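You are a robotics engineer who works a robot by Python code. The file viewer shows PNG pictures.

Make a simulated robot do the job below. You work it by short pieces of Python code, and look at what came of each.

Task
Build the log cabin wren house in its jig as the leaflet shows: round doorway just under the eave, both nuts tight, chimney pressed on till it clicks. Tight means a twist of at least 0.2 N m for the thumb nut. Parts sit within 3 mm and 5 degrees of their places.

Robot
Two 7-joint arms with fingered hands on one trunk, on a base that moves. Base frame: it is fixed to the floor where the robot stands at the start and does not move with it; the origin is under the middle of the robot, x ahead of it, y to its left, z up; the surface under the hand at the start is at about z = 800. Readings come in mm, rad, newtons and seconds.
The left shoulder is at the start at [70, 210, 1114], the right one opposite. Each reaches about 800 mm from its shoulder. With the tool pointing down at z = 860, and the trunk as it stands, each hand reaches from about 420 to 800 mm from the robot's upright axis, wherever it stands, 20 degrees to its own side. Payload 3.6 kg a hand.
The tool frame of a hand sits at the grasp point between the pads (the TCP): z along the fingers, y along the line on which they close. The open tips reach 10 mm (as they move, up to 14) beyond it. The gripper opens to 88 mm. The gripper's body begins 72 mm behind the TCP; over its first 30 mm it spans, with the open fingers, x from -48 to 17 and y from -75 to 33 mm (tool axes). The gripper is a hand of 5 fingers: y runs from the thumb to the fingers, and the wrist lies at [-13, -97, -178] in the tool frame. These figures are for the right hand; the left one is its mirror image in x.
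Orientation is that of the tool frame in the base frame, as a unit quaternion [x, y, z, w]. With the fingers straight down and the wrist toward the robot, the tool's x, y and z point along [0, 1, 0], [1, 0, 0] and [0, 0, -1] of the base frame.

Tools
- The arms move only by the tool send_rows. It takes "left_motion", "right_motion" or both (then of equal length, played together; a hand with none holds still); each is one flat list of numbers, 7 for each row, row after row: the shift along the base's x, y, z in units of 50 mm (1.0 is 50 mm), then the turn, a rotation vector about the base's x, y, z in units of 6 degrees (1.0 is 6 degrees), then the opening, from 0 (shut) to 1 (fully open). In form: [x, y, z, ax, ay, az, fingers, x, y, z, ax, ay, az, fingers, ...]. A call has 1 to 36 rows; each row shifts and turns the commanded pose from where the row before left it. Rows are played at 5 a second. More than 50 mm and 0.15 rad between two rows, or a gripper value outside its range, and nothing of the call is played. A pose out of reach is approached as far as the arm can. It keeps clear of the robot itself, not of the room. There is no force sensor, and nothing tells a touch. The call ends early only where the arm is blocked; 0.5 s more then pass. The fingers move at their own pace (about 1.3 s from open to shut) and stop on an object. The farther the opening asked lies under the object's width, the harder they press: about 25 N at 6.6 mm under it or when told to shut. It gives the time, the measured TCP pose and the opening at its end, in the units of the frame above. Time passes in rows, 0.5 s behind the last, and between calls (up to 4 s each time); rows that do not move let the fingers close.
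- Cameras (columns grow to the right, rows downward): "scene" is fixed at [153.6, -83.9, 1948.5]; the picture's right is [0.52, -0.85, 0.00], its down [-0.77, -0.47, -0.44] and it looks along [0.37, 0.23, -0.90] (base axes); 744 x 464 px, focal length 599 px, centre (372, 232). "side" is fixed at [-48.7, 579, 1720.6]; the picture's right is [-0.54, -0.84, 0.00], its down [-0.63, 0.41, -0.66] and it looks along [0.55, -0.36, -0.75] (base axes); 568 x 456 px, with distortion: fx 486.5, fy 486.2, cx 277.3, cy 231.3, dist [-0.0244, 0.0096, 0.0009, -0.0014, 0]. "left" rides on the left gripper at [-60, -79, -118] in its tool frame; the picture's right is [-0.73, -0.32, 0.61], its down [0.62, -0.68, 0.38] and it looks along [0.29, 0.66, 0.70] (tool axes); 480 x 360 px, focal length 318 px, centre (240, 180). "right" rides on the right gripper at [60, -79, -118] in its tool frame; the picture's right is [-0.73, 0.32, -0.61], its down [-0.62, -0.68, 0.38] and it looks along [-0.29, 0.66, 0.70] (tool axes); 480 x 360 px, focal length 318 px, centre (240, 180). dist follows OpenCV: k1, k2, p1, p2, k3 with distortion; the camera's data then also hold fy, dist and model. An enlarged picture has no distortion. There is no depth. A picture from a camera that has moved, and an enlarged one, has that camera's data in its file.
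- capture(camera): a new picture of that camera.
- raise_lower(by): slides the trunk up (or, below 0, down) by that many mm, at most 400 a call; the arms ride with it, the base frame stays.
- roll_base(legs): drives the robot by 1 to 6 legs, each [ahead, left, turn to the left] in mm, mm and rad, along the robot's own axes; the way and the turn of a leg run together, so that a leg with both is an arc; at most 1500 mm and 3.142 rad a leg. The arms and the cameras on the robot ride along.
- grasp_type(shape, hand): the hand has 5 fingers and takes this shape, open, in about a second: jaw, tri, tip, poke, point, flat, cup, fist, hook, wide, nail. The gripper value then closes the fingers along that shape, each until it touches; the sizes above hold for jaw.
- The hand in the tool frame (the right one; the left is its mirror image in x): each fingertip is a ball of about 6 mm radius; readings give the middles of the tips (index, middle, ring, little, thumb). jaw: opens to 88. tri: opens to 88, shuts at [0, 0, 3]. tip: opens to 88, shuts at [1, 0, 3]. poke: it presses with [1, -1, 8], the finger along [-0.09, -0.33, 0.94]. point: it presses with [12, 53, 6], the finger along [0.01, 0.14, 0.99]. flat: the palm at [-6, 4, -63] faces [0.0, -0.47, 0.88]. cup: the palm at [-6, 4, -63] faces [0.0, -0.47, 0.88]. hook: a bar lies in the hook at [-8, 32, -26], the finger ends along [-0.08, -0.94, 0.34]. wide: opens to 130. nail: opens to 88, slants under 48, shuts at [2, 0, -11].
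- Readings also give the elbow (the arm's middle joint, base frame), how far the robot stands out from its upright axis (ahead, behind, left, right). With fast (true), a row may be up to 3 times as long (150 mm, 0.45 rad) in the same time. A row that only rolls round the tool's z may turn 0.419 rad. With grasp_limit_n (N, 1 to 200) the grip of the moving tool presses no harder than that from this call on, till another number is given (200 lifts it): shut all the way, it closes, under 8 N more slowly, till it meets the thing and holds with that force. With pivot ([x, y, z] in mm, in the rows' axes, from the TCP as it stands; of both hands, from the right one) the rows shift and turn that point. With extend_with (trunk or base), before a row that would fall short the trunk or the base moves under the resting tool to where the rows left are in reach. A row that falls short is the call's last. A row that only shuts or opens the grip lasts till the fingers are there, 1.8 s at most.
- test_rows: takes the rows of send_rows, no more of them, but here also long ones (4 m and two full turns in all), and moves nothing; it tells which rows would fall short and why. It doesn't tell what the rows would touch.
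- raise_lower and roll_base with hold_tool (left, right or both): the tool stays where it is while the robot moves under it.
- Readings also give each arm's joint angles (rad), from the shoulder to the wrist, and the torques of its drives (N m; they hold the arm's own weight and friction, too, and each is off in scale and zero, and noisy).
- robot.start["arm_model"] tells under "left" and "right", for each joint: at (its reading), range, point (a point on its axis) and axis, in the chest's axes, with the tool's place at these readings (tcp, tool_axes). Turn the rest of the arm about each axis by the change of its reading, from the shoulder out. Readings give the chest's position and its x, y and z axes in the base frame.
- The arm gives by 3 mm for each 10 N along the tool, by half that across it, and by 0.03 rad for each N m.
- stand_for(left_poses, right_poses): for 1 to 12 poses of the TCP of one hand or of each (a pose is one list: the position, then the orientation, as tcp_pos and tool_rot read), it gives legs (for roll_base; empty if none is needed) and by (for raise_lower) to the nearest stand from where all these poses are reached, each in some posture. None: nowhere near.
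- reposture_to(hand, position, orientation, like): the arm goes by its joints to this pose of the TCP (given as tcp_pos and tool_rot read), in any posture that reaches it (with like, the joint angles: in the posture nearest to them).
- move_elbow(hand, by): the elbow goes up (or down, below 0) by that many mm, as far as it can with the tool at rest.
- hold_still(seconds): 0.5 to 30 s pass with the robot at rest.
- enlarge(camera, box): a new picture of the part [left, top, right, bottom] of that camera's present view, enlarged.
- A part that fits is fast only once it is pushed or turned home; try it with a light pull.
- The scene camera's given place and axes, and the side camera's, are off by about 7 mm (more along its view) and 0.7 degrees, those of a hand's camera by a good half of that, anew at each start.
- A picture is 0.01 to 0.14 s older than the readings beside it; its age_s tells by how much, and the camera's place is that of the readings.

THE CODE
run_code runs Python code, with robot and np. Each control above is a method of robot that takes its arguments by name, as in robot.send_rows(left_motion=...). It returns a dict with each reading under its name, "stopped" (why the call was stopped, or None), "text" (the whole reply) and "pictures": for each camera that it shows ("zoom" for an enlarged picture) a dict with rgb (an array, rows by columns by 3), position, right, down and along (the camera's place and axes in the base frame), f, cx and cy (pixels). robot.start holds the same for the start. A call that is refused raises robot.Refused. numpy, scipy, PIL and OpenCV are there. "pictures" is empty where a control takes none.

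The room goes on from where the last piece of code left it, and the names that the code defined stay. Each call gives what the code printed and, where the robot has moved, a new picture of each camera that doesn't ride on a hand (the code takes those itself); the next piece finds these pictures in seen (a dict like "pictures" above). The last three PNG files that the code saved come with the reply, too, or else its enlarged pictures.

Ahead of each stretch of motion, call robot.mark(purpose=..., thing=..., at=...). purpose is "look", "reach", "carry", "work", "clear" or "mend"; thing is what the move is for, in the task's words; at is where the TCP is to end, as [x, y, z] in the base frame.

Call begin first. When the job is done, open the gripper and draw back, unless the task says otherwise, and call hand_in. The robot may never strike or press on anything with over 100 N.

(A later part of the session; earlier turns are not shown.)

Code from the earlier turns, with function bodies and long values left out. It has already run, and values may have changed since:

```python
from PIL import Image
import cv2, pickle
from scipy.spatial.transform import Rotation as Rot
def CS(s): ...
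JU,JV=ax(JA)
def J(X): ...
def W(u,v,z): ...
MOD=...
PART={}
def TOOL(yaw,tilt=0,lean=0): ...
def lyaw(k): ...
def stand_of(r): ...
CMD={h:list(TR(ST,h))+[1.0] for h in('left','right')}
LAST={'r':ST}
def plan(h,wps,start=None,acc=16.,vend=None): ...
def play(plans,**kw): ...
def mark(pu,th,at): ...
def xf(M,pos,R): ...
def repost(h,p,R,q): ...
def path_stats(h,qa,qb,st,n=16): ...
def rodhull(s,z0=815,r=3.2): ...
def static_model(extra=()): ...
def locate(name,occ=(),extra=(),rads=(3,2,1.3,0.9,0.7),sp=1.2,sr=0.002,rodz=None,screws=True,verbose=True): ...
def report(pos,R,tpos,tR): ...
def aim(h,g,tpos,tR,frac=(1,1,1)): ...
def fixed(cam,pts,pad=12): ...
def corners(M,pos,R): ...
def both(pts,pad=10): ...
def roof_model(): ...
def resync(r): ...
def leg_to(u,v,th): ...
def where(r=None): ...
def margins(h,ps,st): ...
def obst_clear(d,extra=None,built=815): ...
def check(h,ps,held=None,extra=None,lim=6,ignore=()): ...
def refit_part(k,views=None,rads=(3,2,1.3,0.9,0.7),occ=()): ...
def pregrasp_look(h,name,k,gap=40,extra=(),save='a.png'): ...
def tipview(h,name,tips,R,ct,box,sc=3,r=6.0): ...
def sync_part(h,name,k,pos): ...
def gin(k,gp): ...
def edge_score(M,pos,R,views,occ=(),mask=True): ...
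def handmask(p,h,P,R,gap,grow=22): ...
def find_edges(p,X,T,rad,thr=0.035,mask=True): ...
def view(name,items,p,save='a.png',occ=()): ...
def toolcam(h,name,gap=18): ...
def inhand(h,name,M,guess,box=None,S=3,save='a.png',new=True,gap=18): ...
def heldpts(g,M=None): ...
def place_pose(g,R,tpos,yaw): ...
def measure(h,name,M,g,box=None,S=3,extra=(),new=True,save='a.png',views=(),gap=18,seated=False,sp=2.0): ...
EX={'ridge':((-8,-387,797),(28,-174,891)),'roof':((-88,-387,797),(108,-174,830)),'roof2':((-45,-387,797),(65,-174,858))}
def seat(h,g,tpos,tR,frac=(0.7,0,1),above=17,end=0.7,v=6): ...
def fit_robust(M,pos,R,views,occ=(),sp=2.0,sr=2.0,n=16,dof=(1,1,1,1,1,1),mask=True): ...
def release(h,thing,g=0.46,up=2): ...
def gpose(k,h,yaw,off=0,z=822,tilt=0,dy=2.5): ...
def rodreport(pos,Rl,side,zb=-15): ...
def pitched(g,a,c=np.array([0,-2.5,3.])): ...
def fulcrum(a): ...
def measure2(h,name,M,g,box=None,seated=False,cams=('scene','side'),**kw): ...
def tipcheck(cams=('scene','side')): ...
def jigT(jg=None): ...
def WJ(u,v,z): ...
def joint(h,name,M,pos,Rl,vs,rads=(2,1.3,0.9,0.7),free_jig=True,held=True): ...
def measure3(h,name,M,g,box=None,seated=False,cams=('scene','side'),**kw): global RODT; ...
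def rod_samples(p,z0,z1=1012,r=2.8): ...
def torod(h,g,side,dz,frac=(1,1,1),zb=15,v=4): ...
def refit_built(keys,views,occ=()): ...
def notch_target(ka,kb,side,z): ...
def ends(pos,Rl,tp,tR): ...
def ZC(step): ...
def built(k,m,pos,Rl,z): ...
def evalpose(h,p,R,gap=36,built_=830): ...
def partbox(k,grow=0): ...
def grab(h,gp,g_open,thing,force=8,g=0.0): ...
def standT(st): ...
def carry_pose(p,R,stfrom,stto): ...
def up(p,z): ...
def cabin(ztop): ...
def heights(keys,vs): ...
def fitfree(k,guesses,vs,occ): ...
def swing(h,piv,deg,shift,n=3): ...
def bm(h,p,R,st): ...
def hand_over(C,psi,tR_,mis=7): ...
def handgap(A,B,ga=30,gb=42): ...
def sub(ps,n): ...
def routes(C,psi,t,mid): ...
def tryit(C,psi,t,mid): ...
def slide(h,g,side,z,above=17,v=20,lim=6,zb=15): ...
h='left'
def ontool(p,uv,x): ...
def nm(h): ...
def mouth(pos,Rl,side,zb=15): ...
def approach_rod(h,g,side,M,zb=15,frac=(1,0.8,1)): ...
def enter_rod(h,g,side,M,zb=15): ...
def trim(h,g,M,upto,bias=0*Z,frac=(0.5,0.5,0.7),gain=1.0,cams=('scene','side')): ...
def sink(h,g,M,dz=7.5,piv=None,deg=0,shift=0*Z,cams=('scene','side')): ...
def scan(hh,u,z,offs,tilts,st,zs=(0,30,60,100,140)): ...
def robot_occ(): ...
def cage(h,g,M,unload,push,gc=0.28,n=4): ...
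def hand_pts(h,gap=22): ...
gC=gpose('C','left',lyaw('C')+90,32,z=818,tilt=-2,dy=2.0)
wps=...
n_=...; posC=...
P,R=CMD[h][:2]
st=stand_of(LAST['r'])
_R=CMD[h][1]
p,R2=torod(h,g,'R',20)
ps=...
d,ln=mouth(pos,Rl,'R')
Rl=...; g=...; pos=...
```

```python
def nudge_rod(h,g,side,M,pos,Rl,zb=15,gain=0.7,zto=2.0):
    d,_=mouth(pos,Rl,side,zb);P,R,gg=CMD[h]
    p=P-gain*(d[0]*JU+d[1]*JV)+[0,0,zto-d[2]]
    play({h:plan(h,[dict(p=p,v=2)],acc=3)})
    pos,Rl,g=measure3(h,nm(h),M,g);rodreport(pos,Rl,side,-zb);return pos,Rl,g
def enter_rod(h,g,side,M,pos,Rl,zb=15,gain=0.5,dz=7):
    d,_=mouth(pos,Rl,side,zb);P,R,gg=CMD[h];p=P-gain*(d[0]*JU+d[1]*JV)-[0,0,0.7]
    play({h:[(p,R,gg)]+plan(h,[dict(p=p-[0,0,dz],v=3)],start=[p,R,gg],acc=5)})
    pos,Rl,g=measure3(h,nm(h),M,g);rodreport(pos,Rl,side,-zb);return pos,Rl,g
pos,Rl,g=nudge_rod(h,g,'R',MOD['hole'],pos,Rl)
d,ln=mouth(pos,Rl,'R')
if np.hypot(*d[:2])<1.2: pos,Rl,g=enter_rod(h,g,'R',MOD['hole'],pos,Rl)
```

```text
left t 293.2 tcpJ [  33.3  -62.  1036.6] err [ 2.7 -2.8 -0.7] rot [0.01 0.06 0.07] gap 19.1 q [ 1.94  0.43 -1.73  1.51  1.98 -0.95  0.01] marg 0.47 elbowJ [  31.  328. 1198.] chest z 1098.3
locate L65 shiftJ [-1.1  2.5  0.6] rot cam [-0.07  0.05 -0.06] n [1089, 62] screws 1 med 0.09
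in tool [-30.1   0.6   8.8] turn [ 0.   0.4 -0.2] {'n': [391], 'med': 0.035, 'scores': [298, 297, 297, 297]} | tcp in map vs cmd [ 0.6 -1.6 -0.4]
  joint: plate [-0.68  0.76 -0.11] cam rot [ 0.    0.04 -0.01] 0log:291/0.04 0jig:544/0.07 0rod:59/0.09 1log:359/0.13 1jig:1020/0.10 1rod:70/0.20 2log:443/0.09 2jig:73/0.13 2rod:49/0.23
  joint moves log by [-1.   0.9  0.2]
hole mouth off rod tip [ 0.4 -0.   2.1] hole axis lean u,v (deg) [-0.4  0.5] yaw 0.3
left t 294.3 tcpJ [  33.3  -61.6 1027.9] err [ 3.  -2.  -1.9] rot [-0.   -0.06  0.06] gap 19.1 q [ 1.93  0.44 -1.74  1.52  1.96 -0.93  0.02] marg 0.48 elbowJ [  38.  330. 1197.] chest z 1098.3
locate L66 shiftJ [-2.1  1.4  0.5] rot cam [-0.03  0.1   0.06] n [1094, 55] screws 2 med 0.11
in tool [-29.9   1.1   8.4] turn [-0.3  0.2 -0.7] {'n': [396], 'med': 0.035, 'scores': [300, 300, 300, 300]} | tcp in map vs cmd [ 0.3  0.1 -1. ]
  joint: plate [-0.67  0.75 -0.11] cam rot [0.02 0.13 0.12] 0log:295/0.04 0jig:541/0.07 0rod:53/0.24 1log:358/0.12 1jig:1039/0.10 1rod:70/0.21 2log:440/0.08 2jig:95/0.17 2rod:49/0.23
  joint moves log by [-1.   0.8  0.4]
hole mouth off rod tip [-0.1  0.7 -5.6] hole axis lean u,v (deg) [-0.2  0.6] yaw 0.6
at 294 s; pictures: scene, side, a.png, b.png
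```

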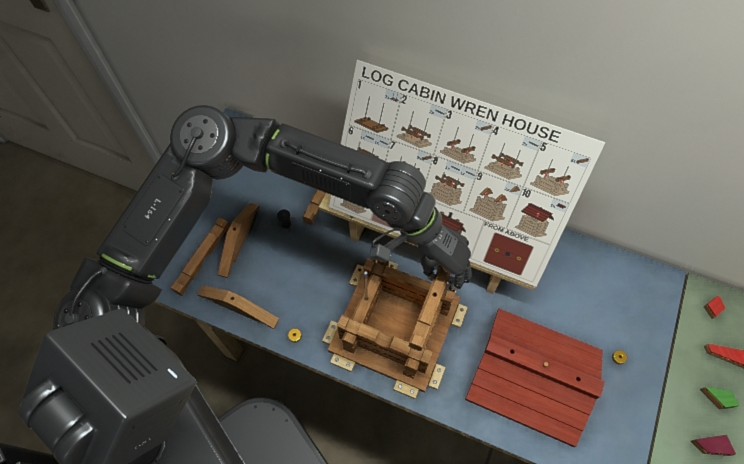

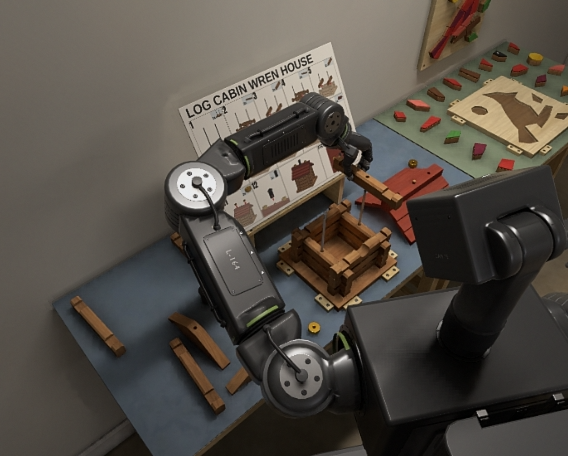

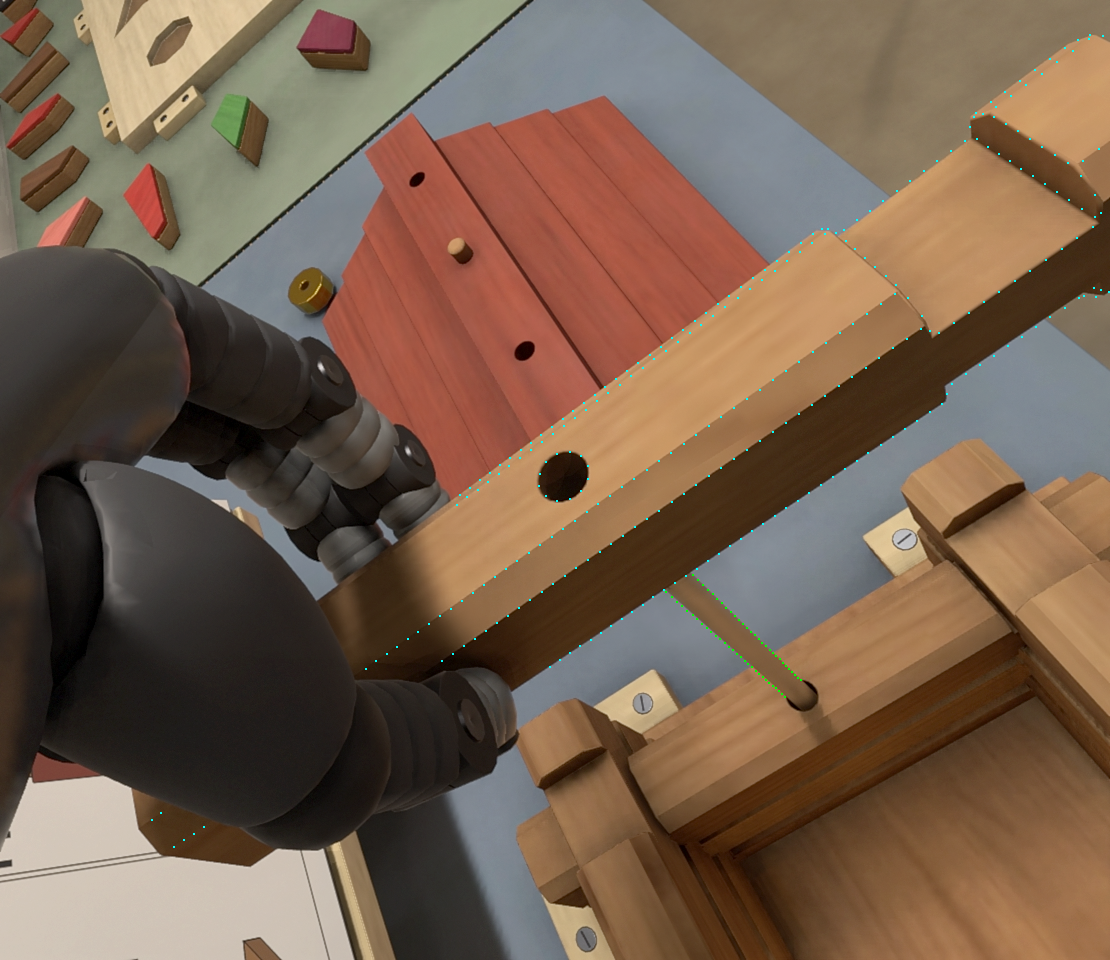

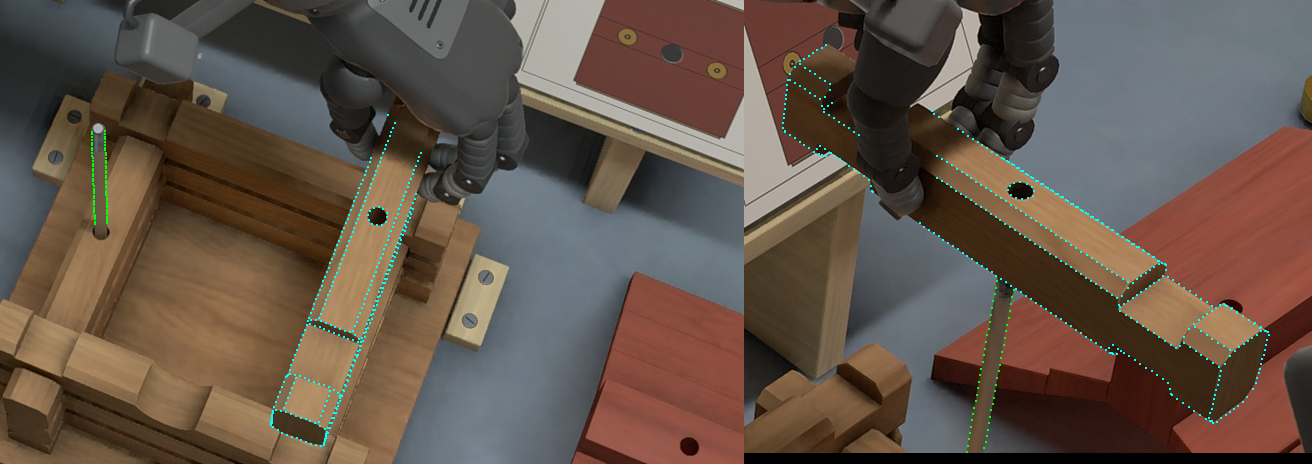

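```python
import inspect
mark('carry','drilled log C',W(0,-61,ZC(7))+[32,0,4])
r=slide(h,g,'R',ZC(7))
if r is not None:
    n_=nm(h);pos,Rl,g=measure3(h,n_,MOD['hole'],g,seated=True)
    refit_built(['D','B'],[CS(n_)]+cabin(910),occ=xf(MOD['hole'],pos,Rl)['H'])
    tp,tR=notch_target('D','B',-JV,ZC(7));ends(pos,Rl,tp,tR)
```

```text
{'rodL': (35, 'blk'), 'rodR': (14, 'palm')} 0.49
left t 296.7 tcpJ [ 33.4 -62.7 925.4] err [ 3.3 -2.9 -2.3] rot [-0.13 -0.18 -0.13] gap 19.1 q [ 1.78  0.43 -1.85  1.57  1.84 -0.74  0.02] marg 0.67 elbowJ [  45.  321. 1150.] chest z 1098.8
locate L67 shiftJ [-0.8  1.8  1.6] rot cam [-0.08  0.09 -0.04] n [627, 52] screws 0 med 0.08
in tool [-30.1   1.    8.6] turn [ 0.1  2.  -0. ] {'n': [381], 'med': 0.029, 'scores': [289, 289, 288, 288]} | tcp in map vs cmd [ 1.  -0.4 -1.4]
  joint: plate [-0.65  0.68 -0.1 ] cam rot [0.03 0.16 0.  ] 0log:284/0.05 0jig:318/0.05 0rod:50/0.10 1log:353/0.10 1jig:916/0.10 1rod:115/0.13 2log:414/0.10 2jig:315/0.12 2rod:104/0.11
  joint moves log by [-1.   0.5 -0.5]
   D lies at [ 60.8   0.  889.4] yaw 0.35 {'n': [84, 364, 511], 'med': 0.177}
   B lies at [-61.4  -0.8 889.4] yaw 0.02 {'n': [95, 549, 450], 'med': 0.134}
   notch ends | J[ 60. -60.]: along 0.3 across 0.1 up 16.6 | J[-62. -61.]: along 0.3 across 1.8 up 13.7 | roll 0.1
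at 297 s; pictures: scene, side, a.png, b.png
```

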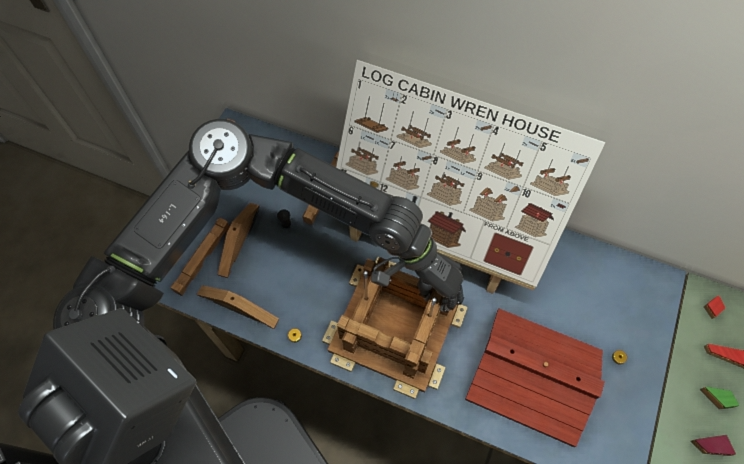

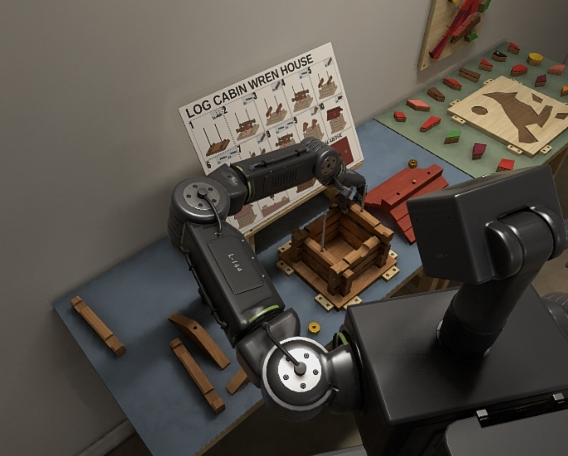

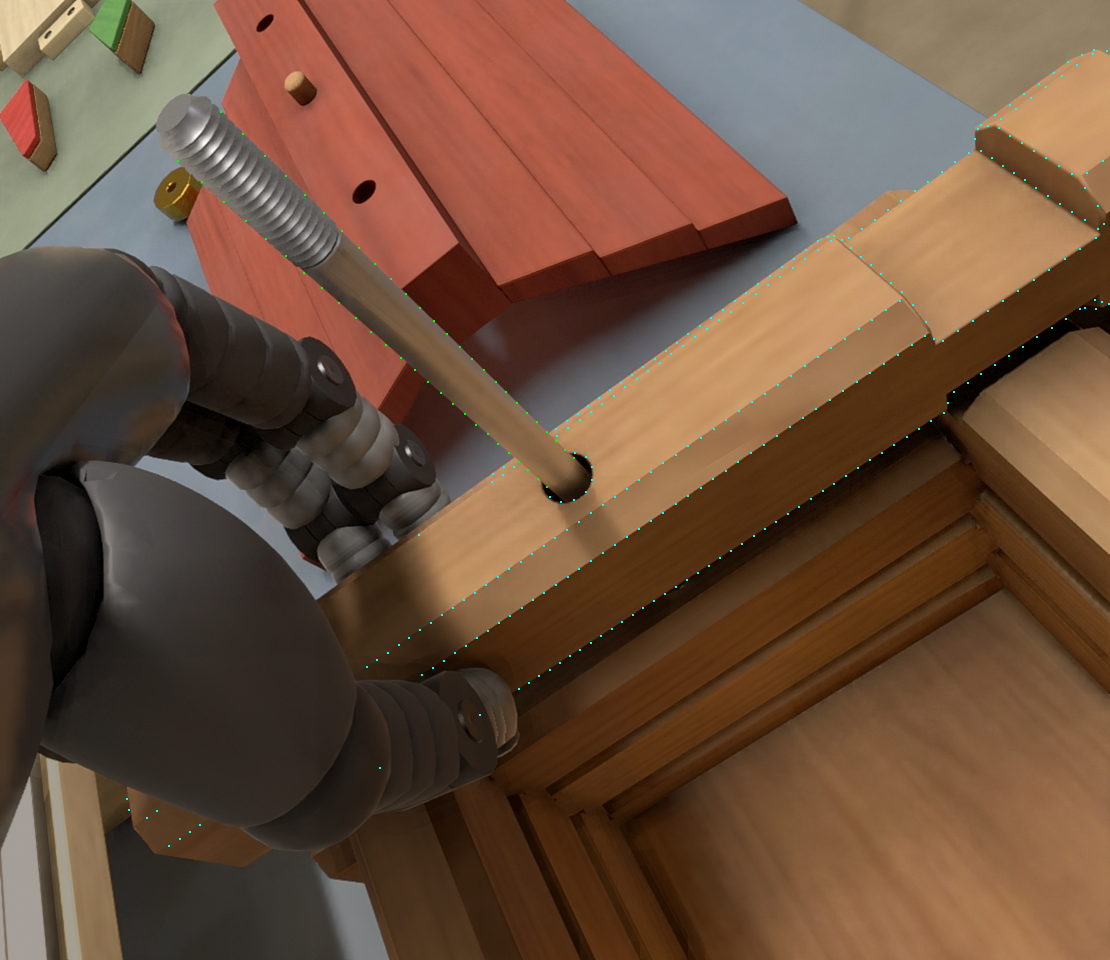

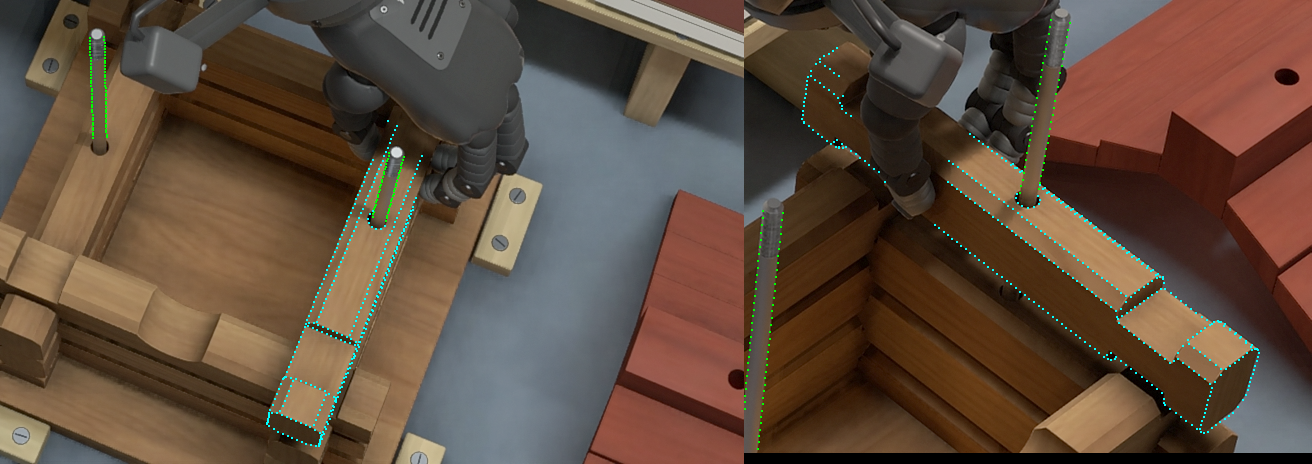

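```python
pos,Rl,g=trim(h,g,MOD['hole'],10.8,bias=+0.1*JV,frac=(0.5,0.5,0.75),gain=0.8)
```

```text
[-0.  -0.4 -4.7]
left t 297.6 tcpJ [ 33.4 -63.1 921.3] err [ 2.8 -3.5 -0.5] rot [ 0.36 -0.1  -0.04] gap 19.2 q [ 1.77  0.43 -1.85  1.56  1.84 -0.74  0.03] marg 0.67 elbowJ [  43.  320. 1148.] chest z 1098.8
locate L68 shiftJ [-1.2  0.8  0.8] rot cam [-0.05  0.04  0.03] n [619, 52] screws 0 med 0.07
in tool [-30.   -0.4   9.3] turn [ 0.1  0.2 -0.4] {'n': [380], 'med': 0.031, 'scores': [288, 287, 287, 287]} | tcp in map vs cmd [ 0.3 -3.   1.4]
  joint: plate [-0.67  0.67 -0.11] cam rot [0.03 0.09 0.09] 0log:279/0.06 0jig:316/0.05 0rod:52/0.09 1log:356/0.11 1jig:908/0.10 1rod:121/0.11 2log:423/0.10 2jig:327/0.08 2rod:106/0.08
  joint moves log by [-1.1  0.6 -0.3]
   notch ends | J[ 60. -60.]: along -0.0 across -0.6 up 12.6 | J[-62. -61.]: along -0.0 across -0.3 up 11.6 | roll 0.5
at 298 s; pictures: scene, side, a.png, b.png
```

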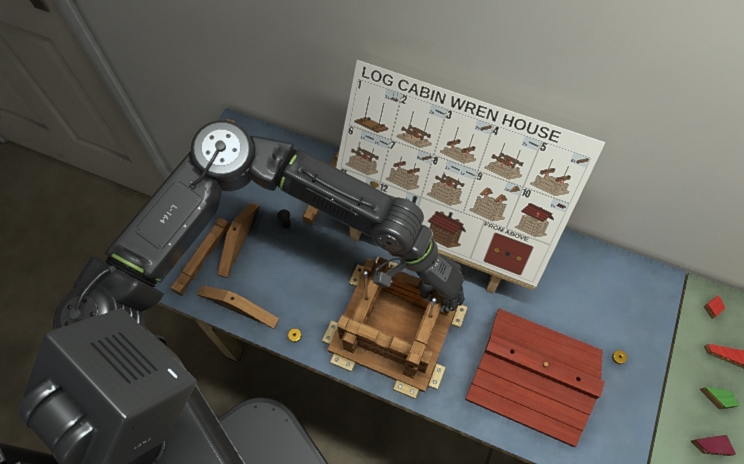

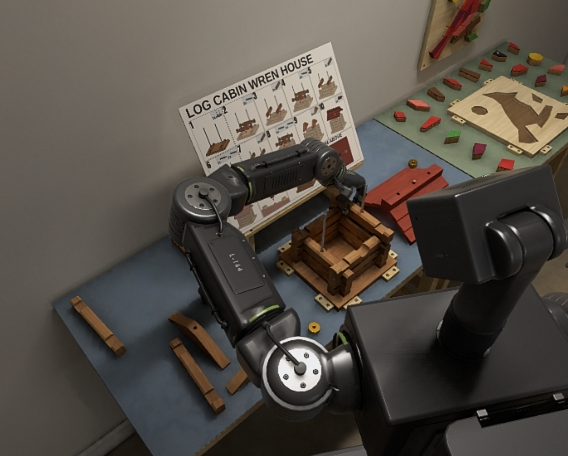

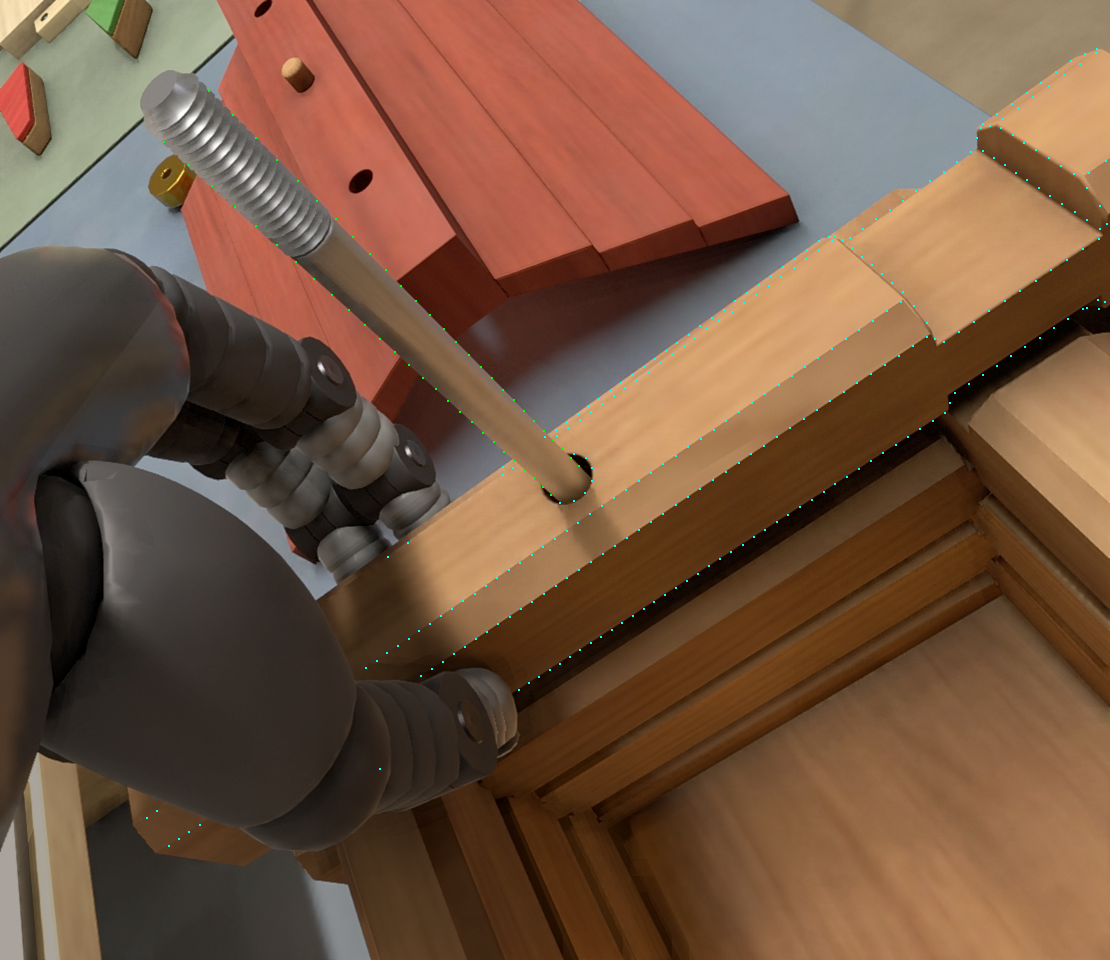

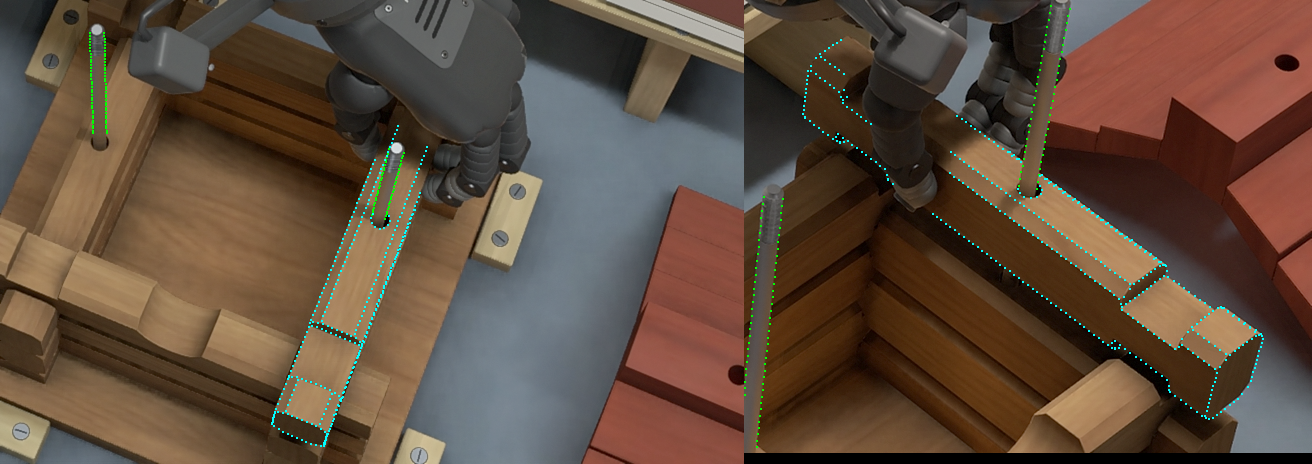

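```python
pos,Rl,g=sink(h,g,MOD['hole'],dz=9.0)
```

```text
left t 298.9 tcpJ [ 32.5 -64.2 913.1] err [ 2.3 -2.5 -1.4] rot [ 0.36 -0.1  -0.04] gap 19.2 q [ 1.76  0.43 -1.86  1.56  1.82 -0.73  0.03] marg 0.68 elbowJ [  45.  319. 1147.] chest z 1098.8
locate L69 shiftJ [-0.6  0.8  2.1] rot cam [-0.08  0.04  0.02] n [577, 60] screws 0 med 0.08
in tool [-30.   -0.1   9.6] turn [-0.4  1.2 -0.4] {'n': [362], 'med': 0.023, 'scores': [277, 277, 277, 277]} | tcp in map vs cmd [ 0.8 -0.3 -0.2]
  joint: plate [-0.65  0.68 -0.11] cam rot [-0.02  0.09  0.07] 0log:273/0.06 0jig:292/0.06 0rod:60/0.07 1log:356/0.09 1jig:896/0.10 1rod:127/0.15 2log:391/0.08 2jig:321/0.08 2rod:110/0.13
  joint moves log by [-1.1  0.4 -0.8]
   notch ends | J[ 60. -60.]: along 0.2 across -0.3 up 3.5 | J[-62. -61.]: along 0.3 across -0.1 up 1.0 | roll 0.6
at 299 s; pictures: scene, side, a.png, b.png
```

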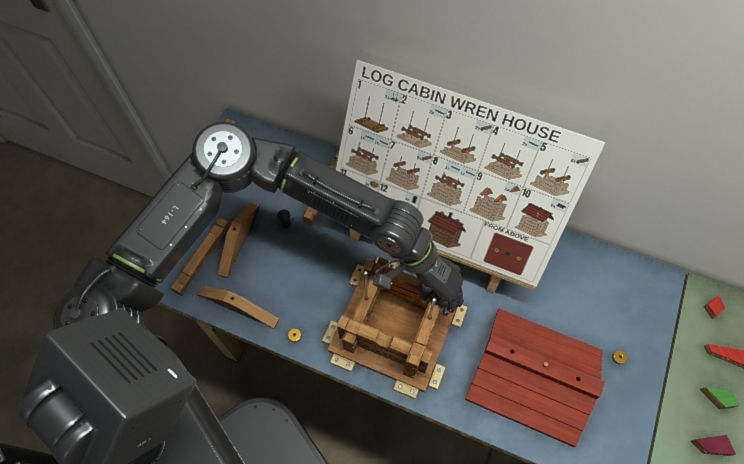

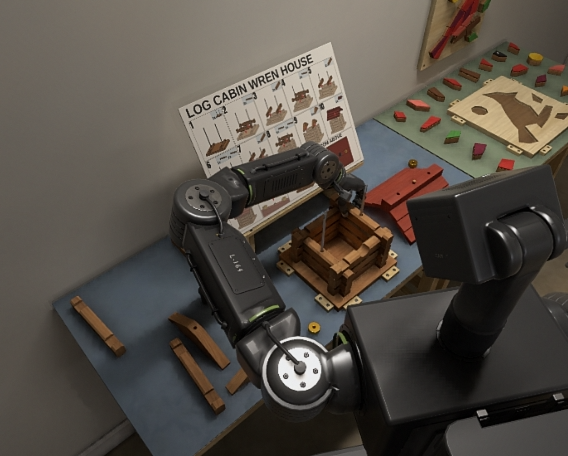

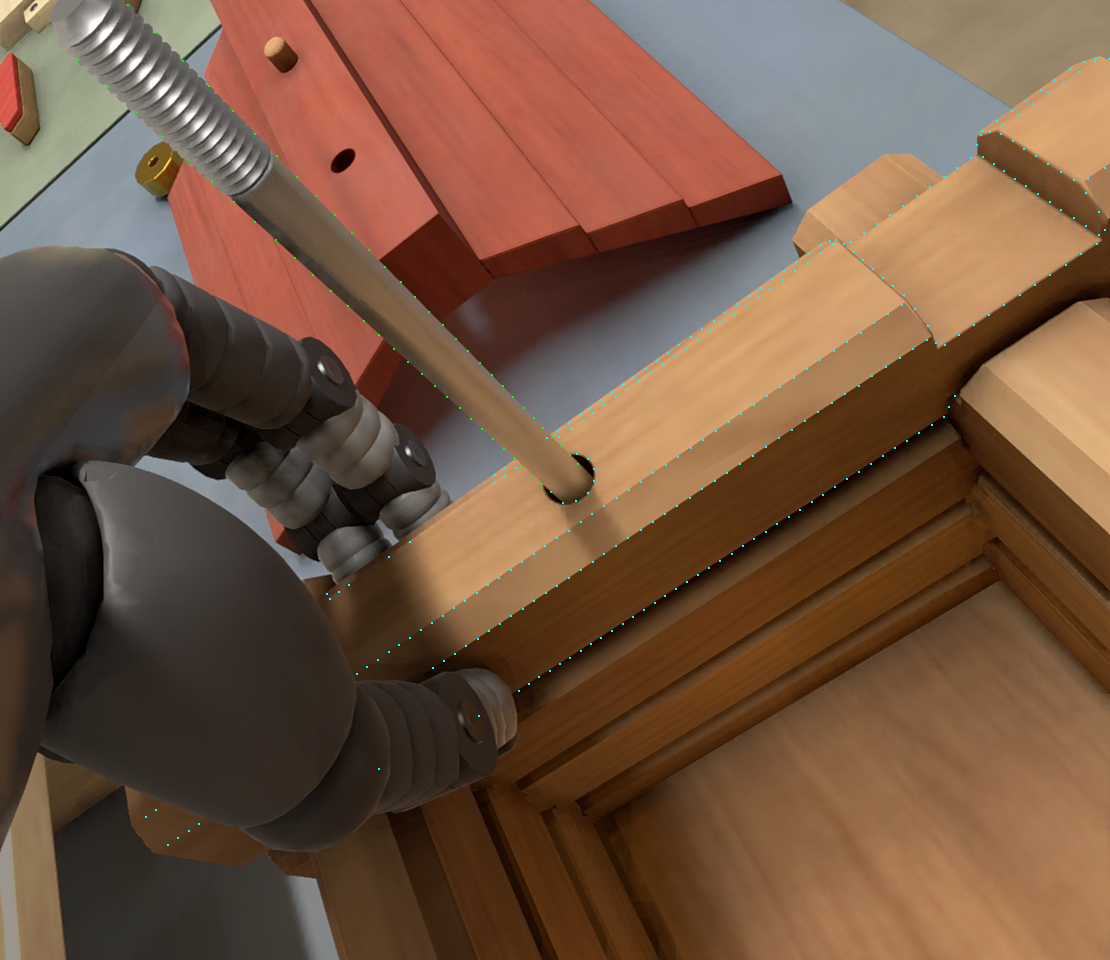

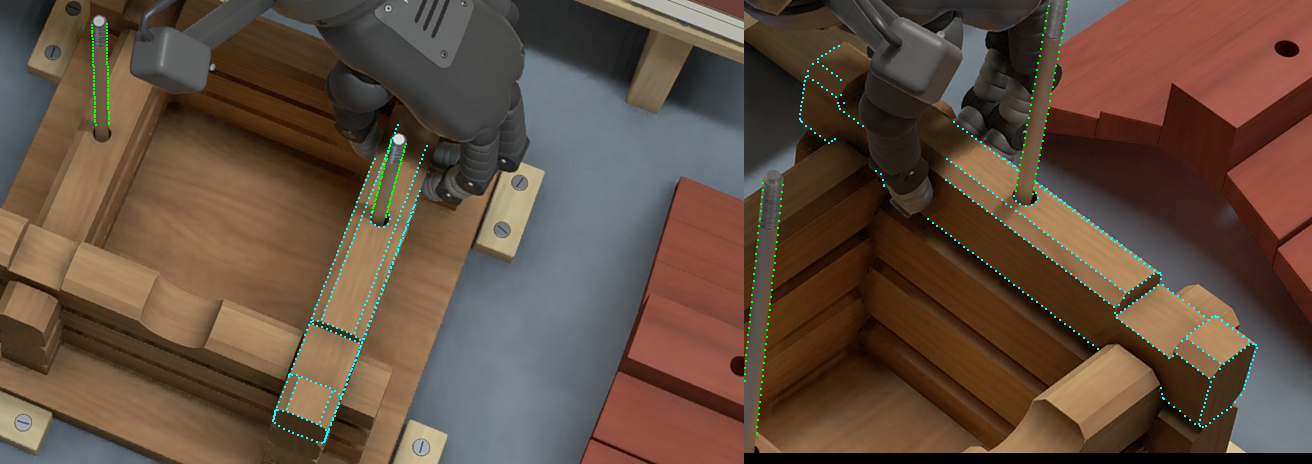

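```python
print(EX)
print({k:(J(v['pos']).round(1),round(lyaw(k),1)) for k,v in PART.items()})
```

```text
{'ridge': ((-8, -387, 797), (28, -174, 891)), 'roof': ((-88, -387, 797), (108, -174, 830)), 'roof2': ((-45, -387, 797), (65, -174, 858))}
{'A': (array([209.5, 520.7, 812. ]), np.float64(5.0)), 'B': (array([309.8, 392.6, 812. ]), np.float64(-90.9)), 'C': (array([255.2, 380.4, 812. ]), np.float64(-84.7)), 'D': (array([169.8, 398.9, 812. ]), np.float64(-90.0)), 'E': (array([224.8, 257.3, 812. ]), np.float64(-0.1)), 'F': (array([ 10.4, 474.2, 812. ]), np.float64(4.0)), 'G': (array([-23. , 426.9, 812. ]), np.float64(-0.0)), 'H': (array([ 74.7, 266.3, 812. ]), np.float64(-89.8)), 'I': (array([-25.1, 226.5, 812. ]), np.float64(-80.3)), 'J': (array([ 223.3, -292.5,  812. ]), np.float64(7.6)), 'K': (array([ 221.4, -349.9,  812. ]), np.float64(2.2)), 'L': (array([ 232.7, -421.4,  808. ]), np.float64(-13.8)), 'M': (array([ 203.8, -475.4,  812. ]), np.float64(0.1)), 'N': (array([ -17.3, -448.5,  812. ]), np.float64(-7.1)), 'G1': (array([ 45.4, 374.4, 812. ]), np.float64(5.9)), 'G2': (array([-88.2, 305.8, 812. ]), np.float64(-90.9)), 'roof': (array([  10. , -280.2,  879.2]), np.float64(89.1))}
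at 299 s; pictures: none, as the robot has not moved
```

```python
h='left'
built('C','hole',pos,Rl,ZC(7))
P,R,_=CMD[h]
st=stand_of(LAST['r'])
for tilt in (3,6,9):
    gp=gpose('E',h,-90+lyaw('E'),off=32,z=818,tilt=tilt)
    pre=gp[0]+[0,0,48]+4*JV
    print(tilt,J(gp[0]).round(1),margins(h,[(pre,gp[1],.5),(gp[0],gp[1],.5),(gp[0]+[0,0,95]+25*JV,gp[1],0)],st))
    for gg in (0.5,):
        ps=[(P,R,0.46)]+plan(h,[dict(p=up(P,1070),b=45,v=40),dict(p=W(90,130,1082),R=TOOL(-85,3),b=70),dict(p=W(215,305,1010),R=gp[1],b=60),dict(p=pre+[0,0,45]+14*JV,b=25,g=gg),dict(p=pre,v=25)],start=[P,R,0.46])
        check(h,ps+plan(h,[dict(p=gp[0])],start=list(ps[-1])),extra=EX)
```

```text
3 [256.8 254.8 818. ] 0.41/102/j6 0.46/102/j6 0.34/110/j5
25 rows; every row is in reach ; near {'wall': (27, 'wrist'), 'shelf': (0, 'fing'), 'leaf': (11, 'fing'), 'rodL': (38, 'blk'), 'rodR': (15, 'palm')} margin 0.18
6 [256.8 254.8 818. ] 0.42/102/j6 0.47/102/j5 0.34/102/j6
25 rows; every row is in reach ; near {'wall': (28, 'wrist'), 'shelf': (0, 'fing'), 'leaf': (13, 'fing'), 'rodL': (38, 'blk'), 'rodR': (15, 'palm')} margin 0.2
9 [256.8 254.8 818. ] 0.39/102/j5 0.42/95/j6 0.35/102/j6
25 rows; every row is in reach ; near {'wall': (29, 'wrist'), 'shelf': (0, 'fing'), 'leaf': (15, 'fing'), 'rodL': (38, 'blk'), 'rodR': (15, 'palm')} margin 0.22
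at 299 s; pictures: scene, side
```

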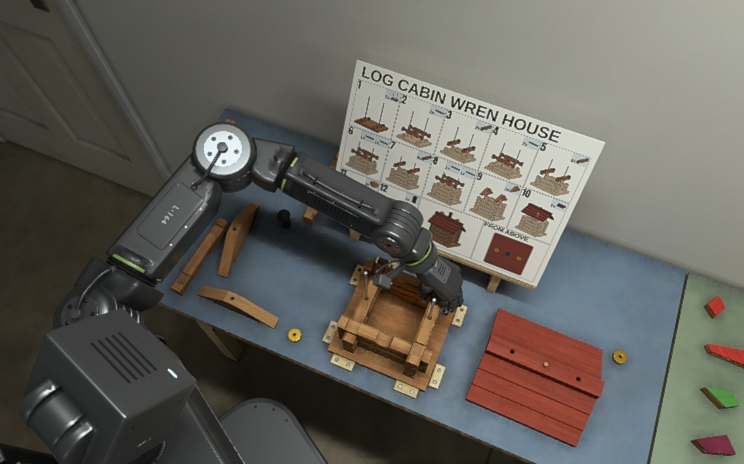

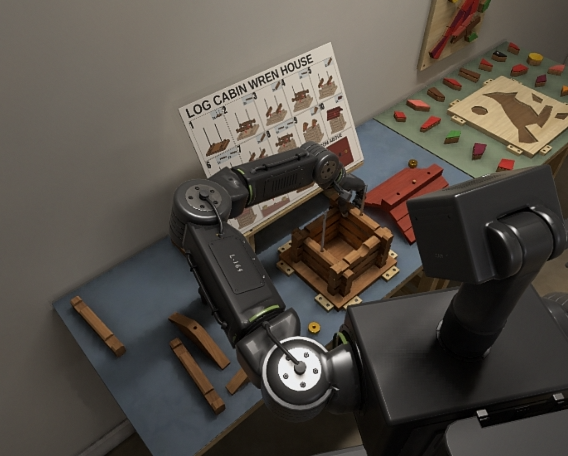

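```python
for tilt in (4,8):
    R_=TOOL(-90,tilt)
    print('tilt',tilt)
    for z in (900,880,865,850,840,830,818):
        row=[]
        for v in (255,260,265,270,275,280):
            d={k:W(257,v,z)+X@R_.T for k,X in hand_pts('left',43).items()}
            row.append(obst_clear(d)['shelf'])
        print(z,row)
ims=[]
for cam in ('scene','side'):
    p=robot.start['pictures'][cam];ims.append(cv2.resize(p['rgb'],None,fx=1.5,fy=1.5,interpolation=cv2.INTER_CUBIC))
Image.fromarray(ims[0]).save('a.png');Image.fromarray(ims[1]).save('b.png')
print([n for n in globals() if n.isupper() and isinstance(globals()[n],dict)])
```

```text
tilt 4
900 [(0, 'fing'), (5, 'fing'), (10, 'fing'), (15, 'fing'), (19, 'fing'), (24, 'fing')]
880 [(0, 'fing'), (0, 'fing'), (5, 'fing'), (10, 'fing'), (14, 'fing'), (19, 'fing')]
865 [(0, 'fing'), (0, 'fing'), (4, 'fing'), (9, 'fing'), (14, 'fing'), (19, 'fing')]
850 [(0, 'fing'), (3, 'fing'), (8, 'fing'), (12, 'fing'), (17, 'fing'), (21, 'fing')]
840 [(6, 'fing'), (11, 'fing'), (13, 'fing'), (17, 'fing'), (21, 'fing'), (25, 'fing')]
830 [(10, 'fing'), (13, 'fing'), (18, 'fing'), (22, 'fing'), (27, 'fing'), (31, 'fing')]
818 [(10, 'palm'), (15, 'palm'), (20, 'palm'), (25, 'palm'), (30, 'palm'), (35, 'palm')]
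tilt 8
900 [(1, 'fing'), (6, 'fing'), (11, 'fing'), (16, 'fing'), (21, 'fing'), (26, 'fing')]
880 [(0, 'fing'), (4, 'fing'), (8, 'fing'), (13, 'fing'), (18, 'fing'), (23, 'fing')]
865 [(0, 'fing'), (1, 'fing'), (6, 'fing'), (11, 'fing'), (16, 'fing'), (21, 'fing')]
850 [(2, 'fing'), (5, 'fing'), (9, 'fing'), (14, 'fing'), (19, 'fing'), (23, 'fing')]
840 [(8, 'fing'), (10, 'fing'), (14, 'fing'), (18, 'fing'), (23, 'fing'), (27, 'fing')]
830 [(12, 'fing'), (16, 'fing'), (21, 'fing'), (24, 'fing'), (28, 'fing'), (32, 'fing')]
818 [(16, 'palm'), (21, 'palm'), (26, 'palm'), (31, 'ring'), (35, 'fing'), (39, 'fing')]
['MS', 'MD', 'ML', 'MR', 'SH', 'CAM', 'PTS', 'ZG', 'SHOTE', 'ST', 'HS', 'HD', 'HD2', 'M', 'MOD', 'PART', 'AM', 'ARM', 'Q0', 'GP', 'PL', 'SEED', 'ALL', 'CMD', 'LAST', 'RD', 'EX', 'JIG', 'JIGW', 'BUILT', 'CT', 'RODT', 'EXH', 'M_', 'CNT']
at 299 s; pictures: a.png, b.png
```

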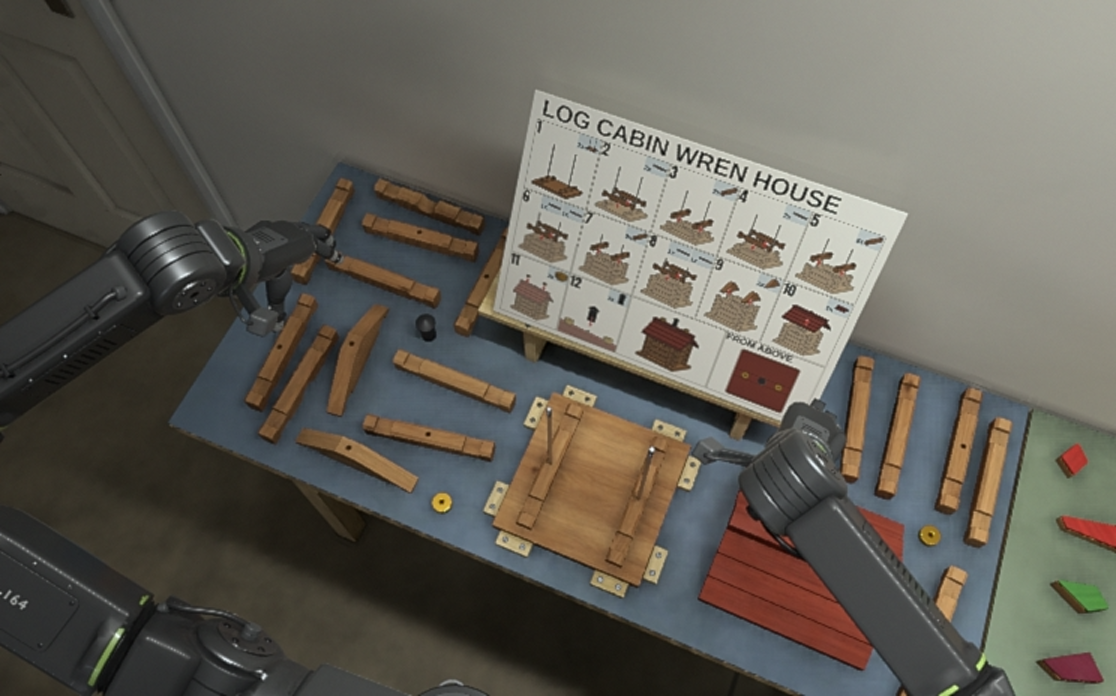

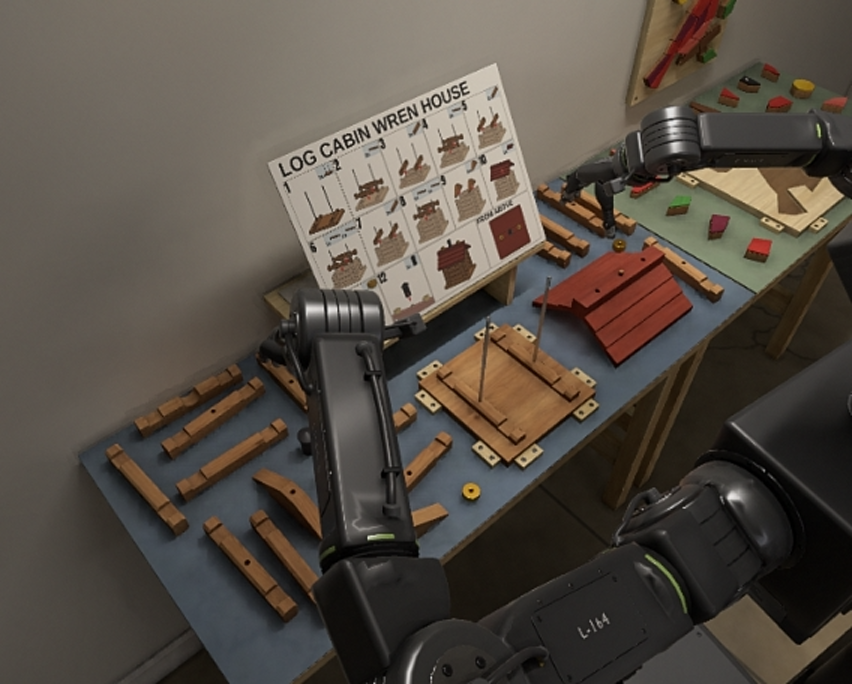

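```python
gp=gpose('E',h,-90+lyaw('E'),off=32,z=818,tilt=6)
pre=gp[0]+[0,0,40]+18*JV
ps=[(P,R,0.46)]+plan(h,[dict(p=up(P,1070),b=45,v=40),dict(p=W(90,130,1082),R=TOOL(-85,3),b=70),dict(p=W(215,310,1010),R=gp[1],b=60),dict(p=pre+[0,0,60]+10*JV,b=30,g=0.5),dict(p=pre,v=25)],start=[P,R,0.46])
ok=check(h,ps+plan(h,[dict(p=gp[0]+[0,0,18]+3*JV,b=8),dict(p=gp[0])],start=list(ps[-1])),extra=EX)
if ok:
    mark('clear','drilled log C',up(P,1070));play({h:ps[:1]})
    mark('reach','drilled log E',pre);play({h:ps[1:]})
    n_=nm(h);posE,RE=pregrasp_look(h,n_,'E',gap=43)
    heights(['C'],cabin(920))
```

```text
25 rows; every row is in reach ; near {'wall': (28, 'wrist'), 'shelf': (11, 'fing'), 'leaf': (13, 'fing'), 'rodL': (38, 'blk'), 'rodR': (15, 'palm')} margin 0.19
left t 300.5 tcpJ [ 32.6 -64.2 913.2] err [ 2.1 -2.9 -1.1] rot [ 0.36 -0.1  -0.04] gap 39.5 q [ 1.76  0.43 -1.86  1.56  1.82 -0.73  0.03] marg 0.68 elbowJ [  45.  319. 1147.] chest z 1098.8
left t 305.8 tcpJ [260.4 271.1 856.5] err [ 3.6 -1.7 -1.5] rot [ 0.02 -0.01  0.29] gap 43.0 q [ 1.55  1.1  -1.8   1.18  2.39 -1.   -1.28] marg 0.41 elbowJ [  17.  522. 1088.] chest z 1097.5
E seen off map by [ 1.7 -3.3  0.4] yaw 0.03 {'n': [390], 'med': 0.04} cam in tool [ -57.1  -74.2 -117.8]
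   C free fit [  0.1 -61.5 905. ] turn [0.42 0.02 0.13] {'n': [726, 674], 'med': 0.139}
at 306 s; pictures: scene, side, a.png
```

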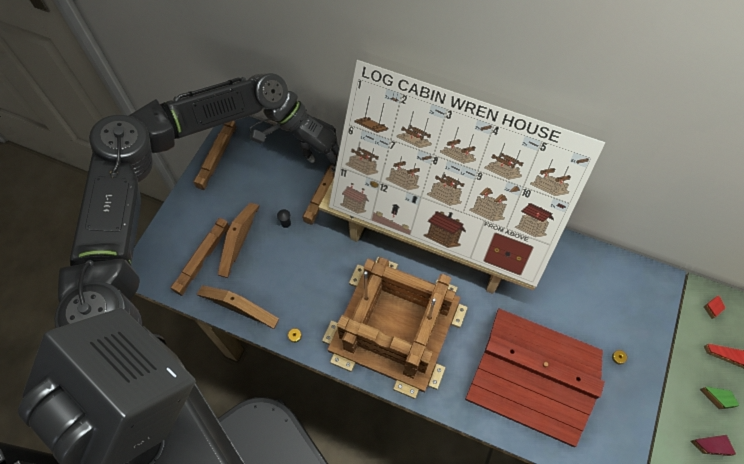

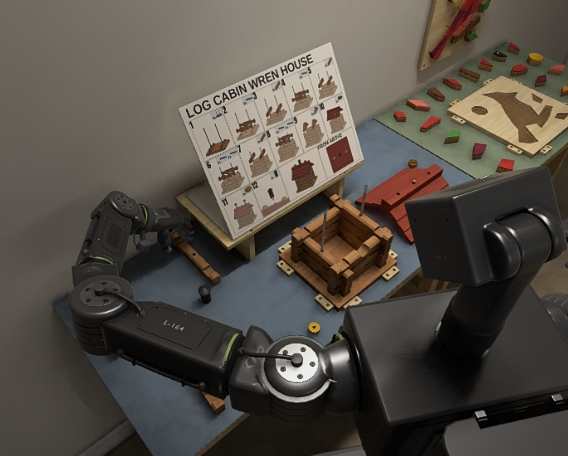

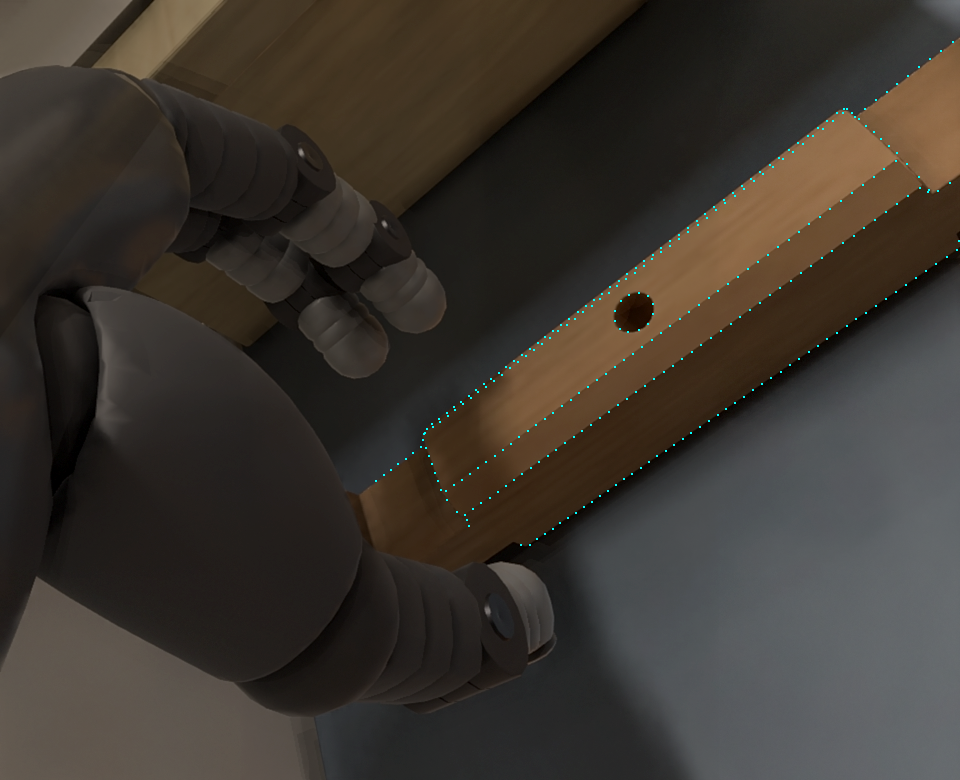

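```python
sync_part(h,n_,'E',posE)
print(J(CMD[h][0]))
ps=plan(h,[dict(p=gp[0]+[0,0,21]+3*JV,b=10,v=12),dict(p=gp[0],v=12)],acc=10)
if check(h,ps,extra=EX):
    mark('reach','drilled log E',gp[0])
    r=play({h:ps+[(gp[0],gp[1],0.0)]},grasp_limit_n=8);print(r['left_fingertips'])
    g=inhand(h,nm(h),MOD['hole'],gin('E',gp))
```

```text
tcp in map vs cmd [ 0.2  1.4 -1.5]
[256.972 274.216 856.491]
5 rows; every row is in reach ; near {'wall': (29, 'wrist'), 'shelf': (9, 'fing'), 'leaf': (13, 'fing')} margin 0.4
left t 308.7 tcpJ [260.  250.5 817.3] err [ 3.2 -4.2 -0.7] rot [ 0.02 -0.01  0.29] gap 15.9 q [ 1.45  1.04 -1.77  1.13  2.41 -0.94 -1.32] marg 0.45 elbowJ [  26.  499. 1072.] chest z 1097.5
[[-8.1, 13.0, 3.4], [8.6, 13.2, 2.9], [20.9, -6.1, -49.9], [29.4, -7.5, -54.1], [-0.7, -17.9, 2.7]]
in tool [-31.7  -2.8   5.1] turn vs guess (tool axes) [-0.5  0.8  2.2] {'n': [320], 'med': 0.031, 'scores': [234, 234, 234, 234]}
at 309 s; pictures: scene, side, a.png
```

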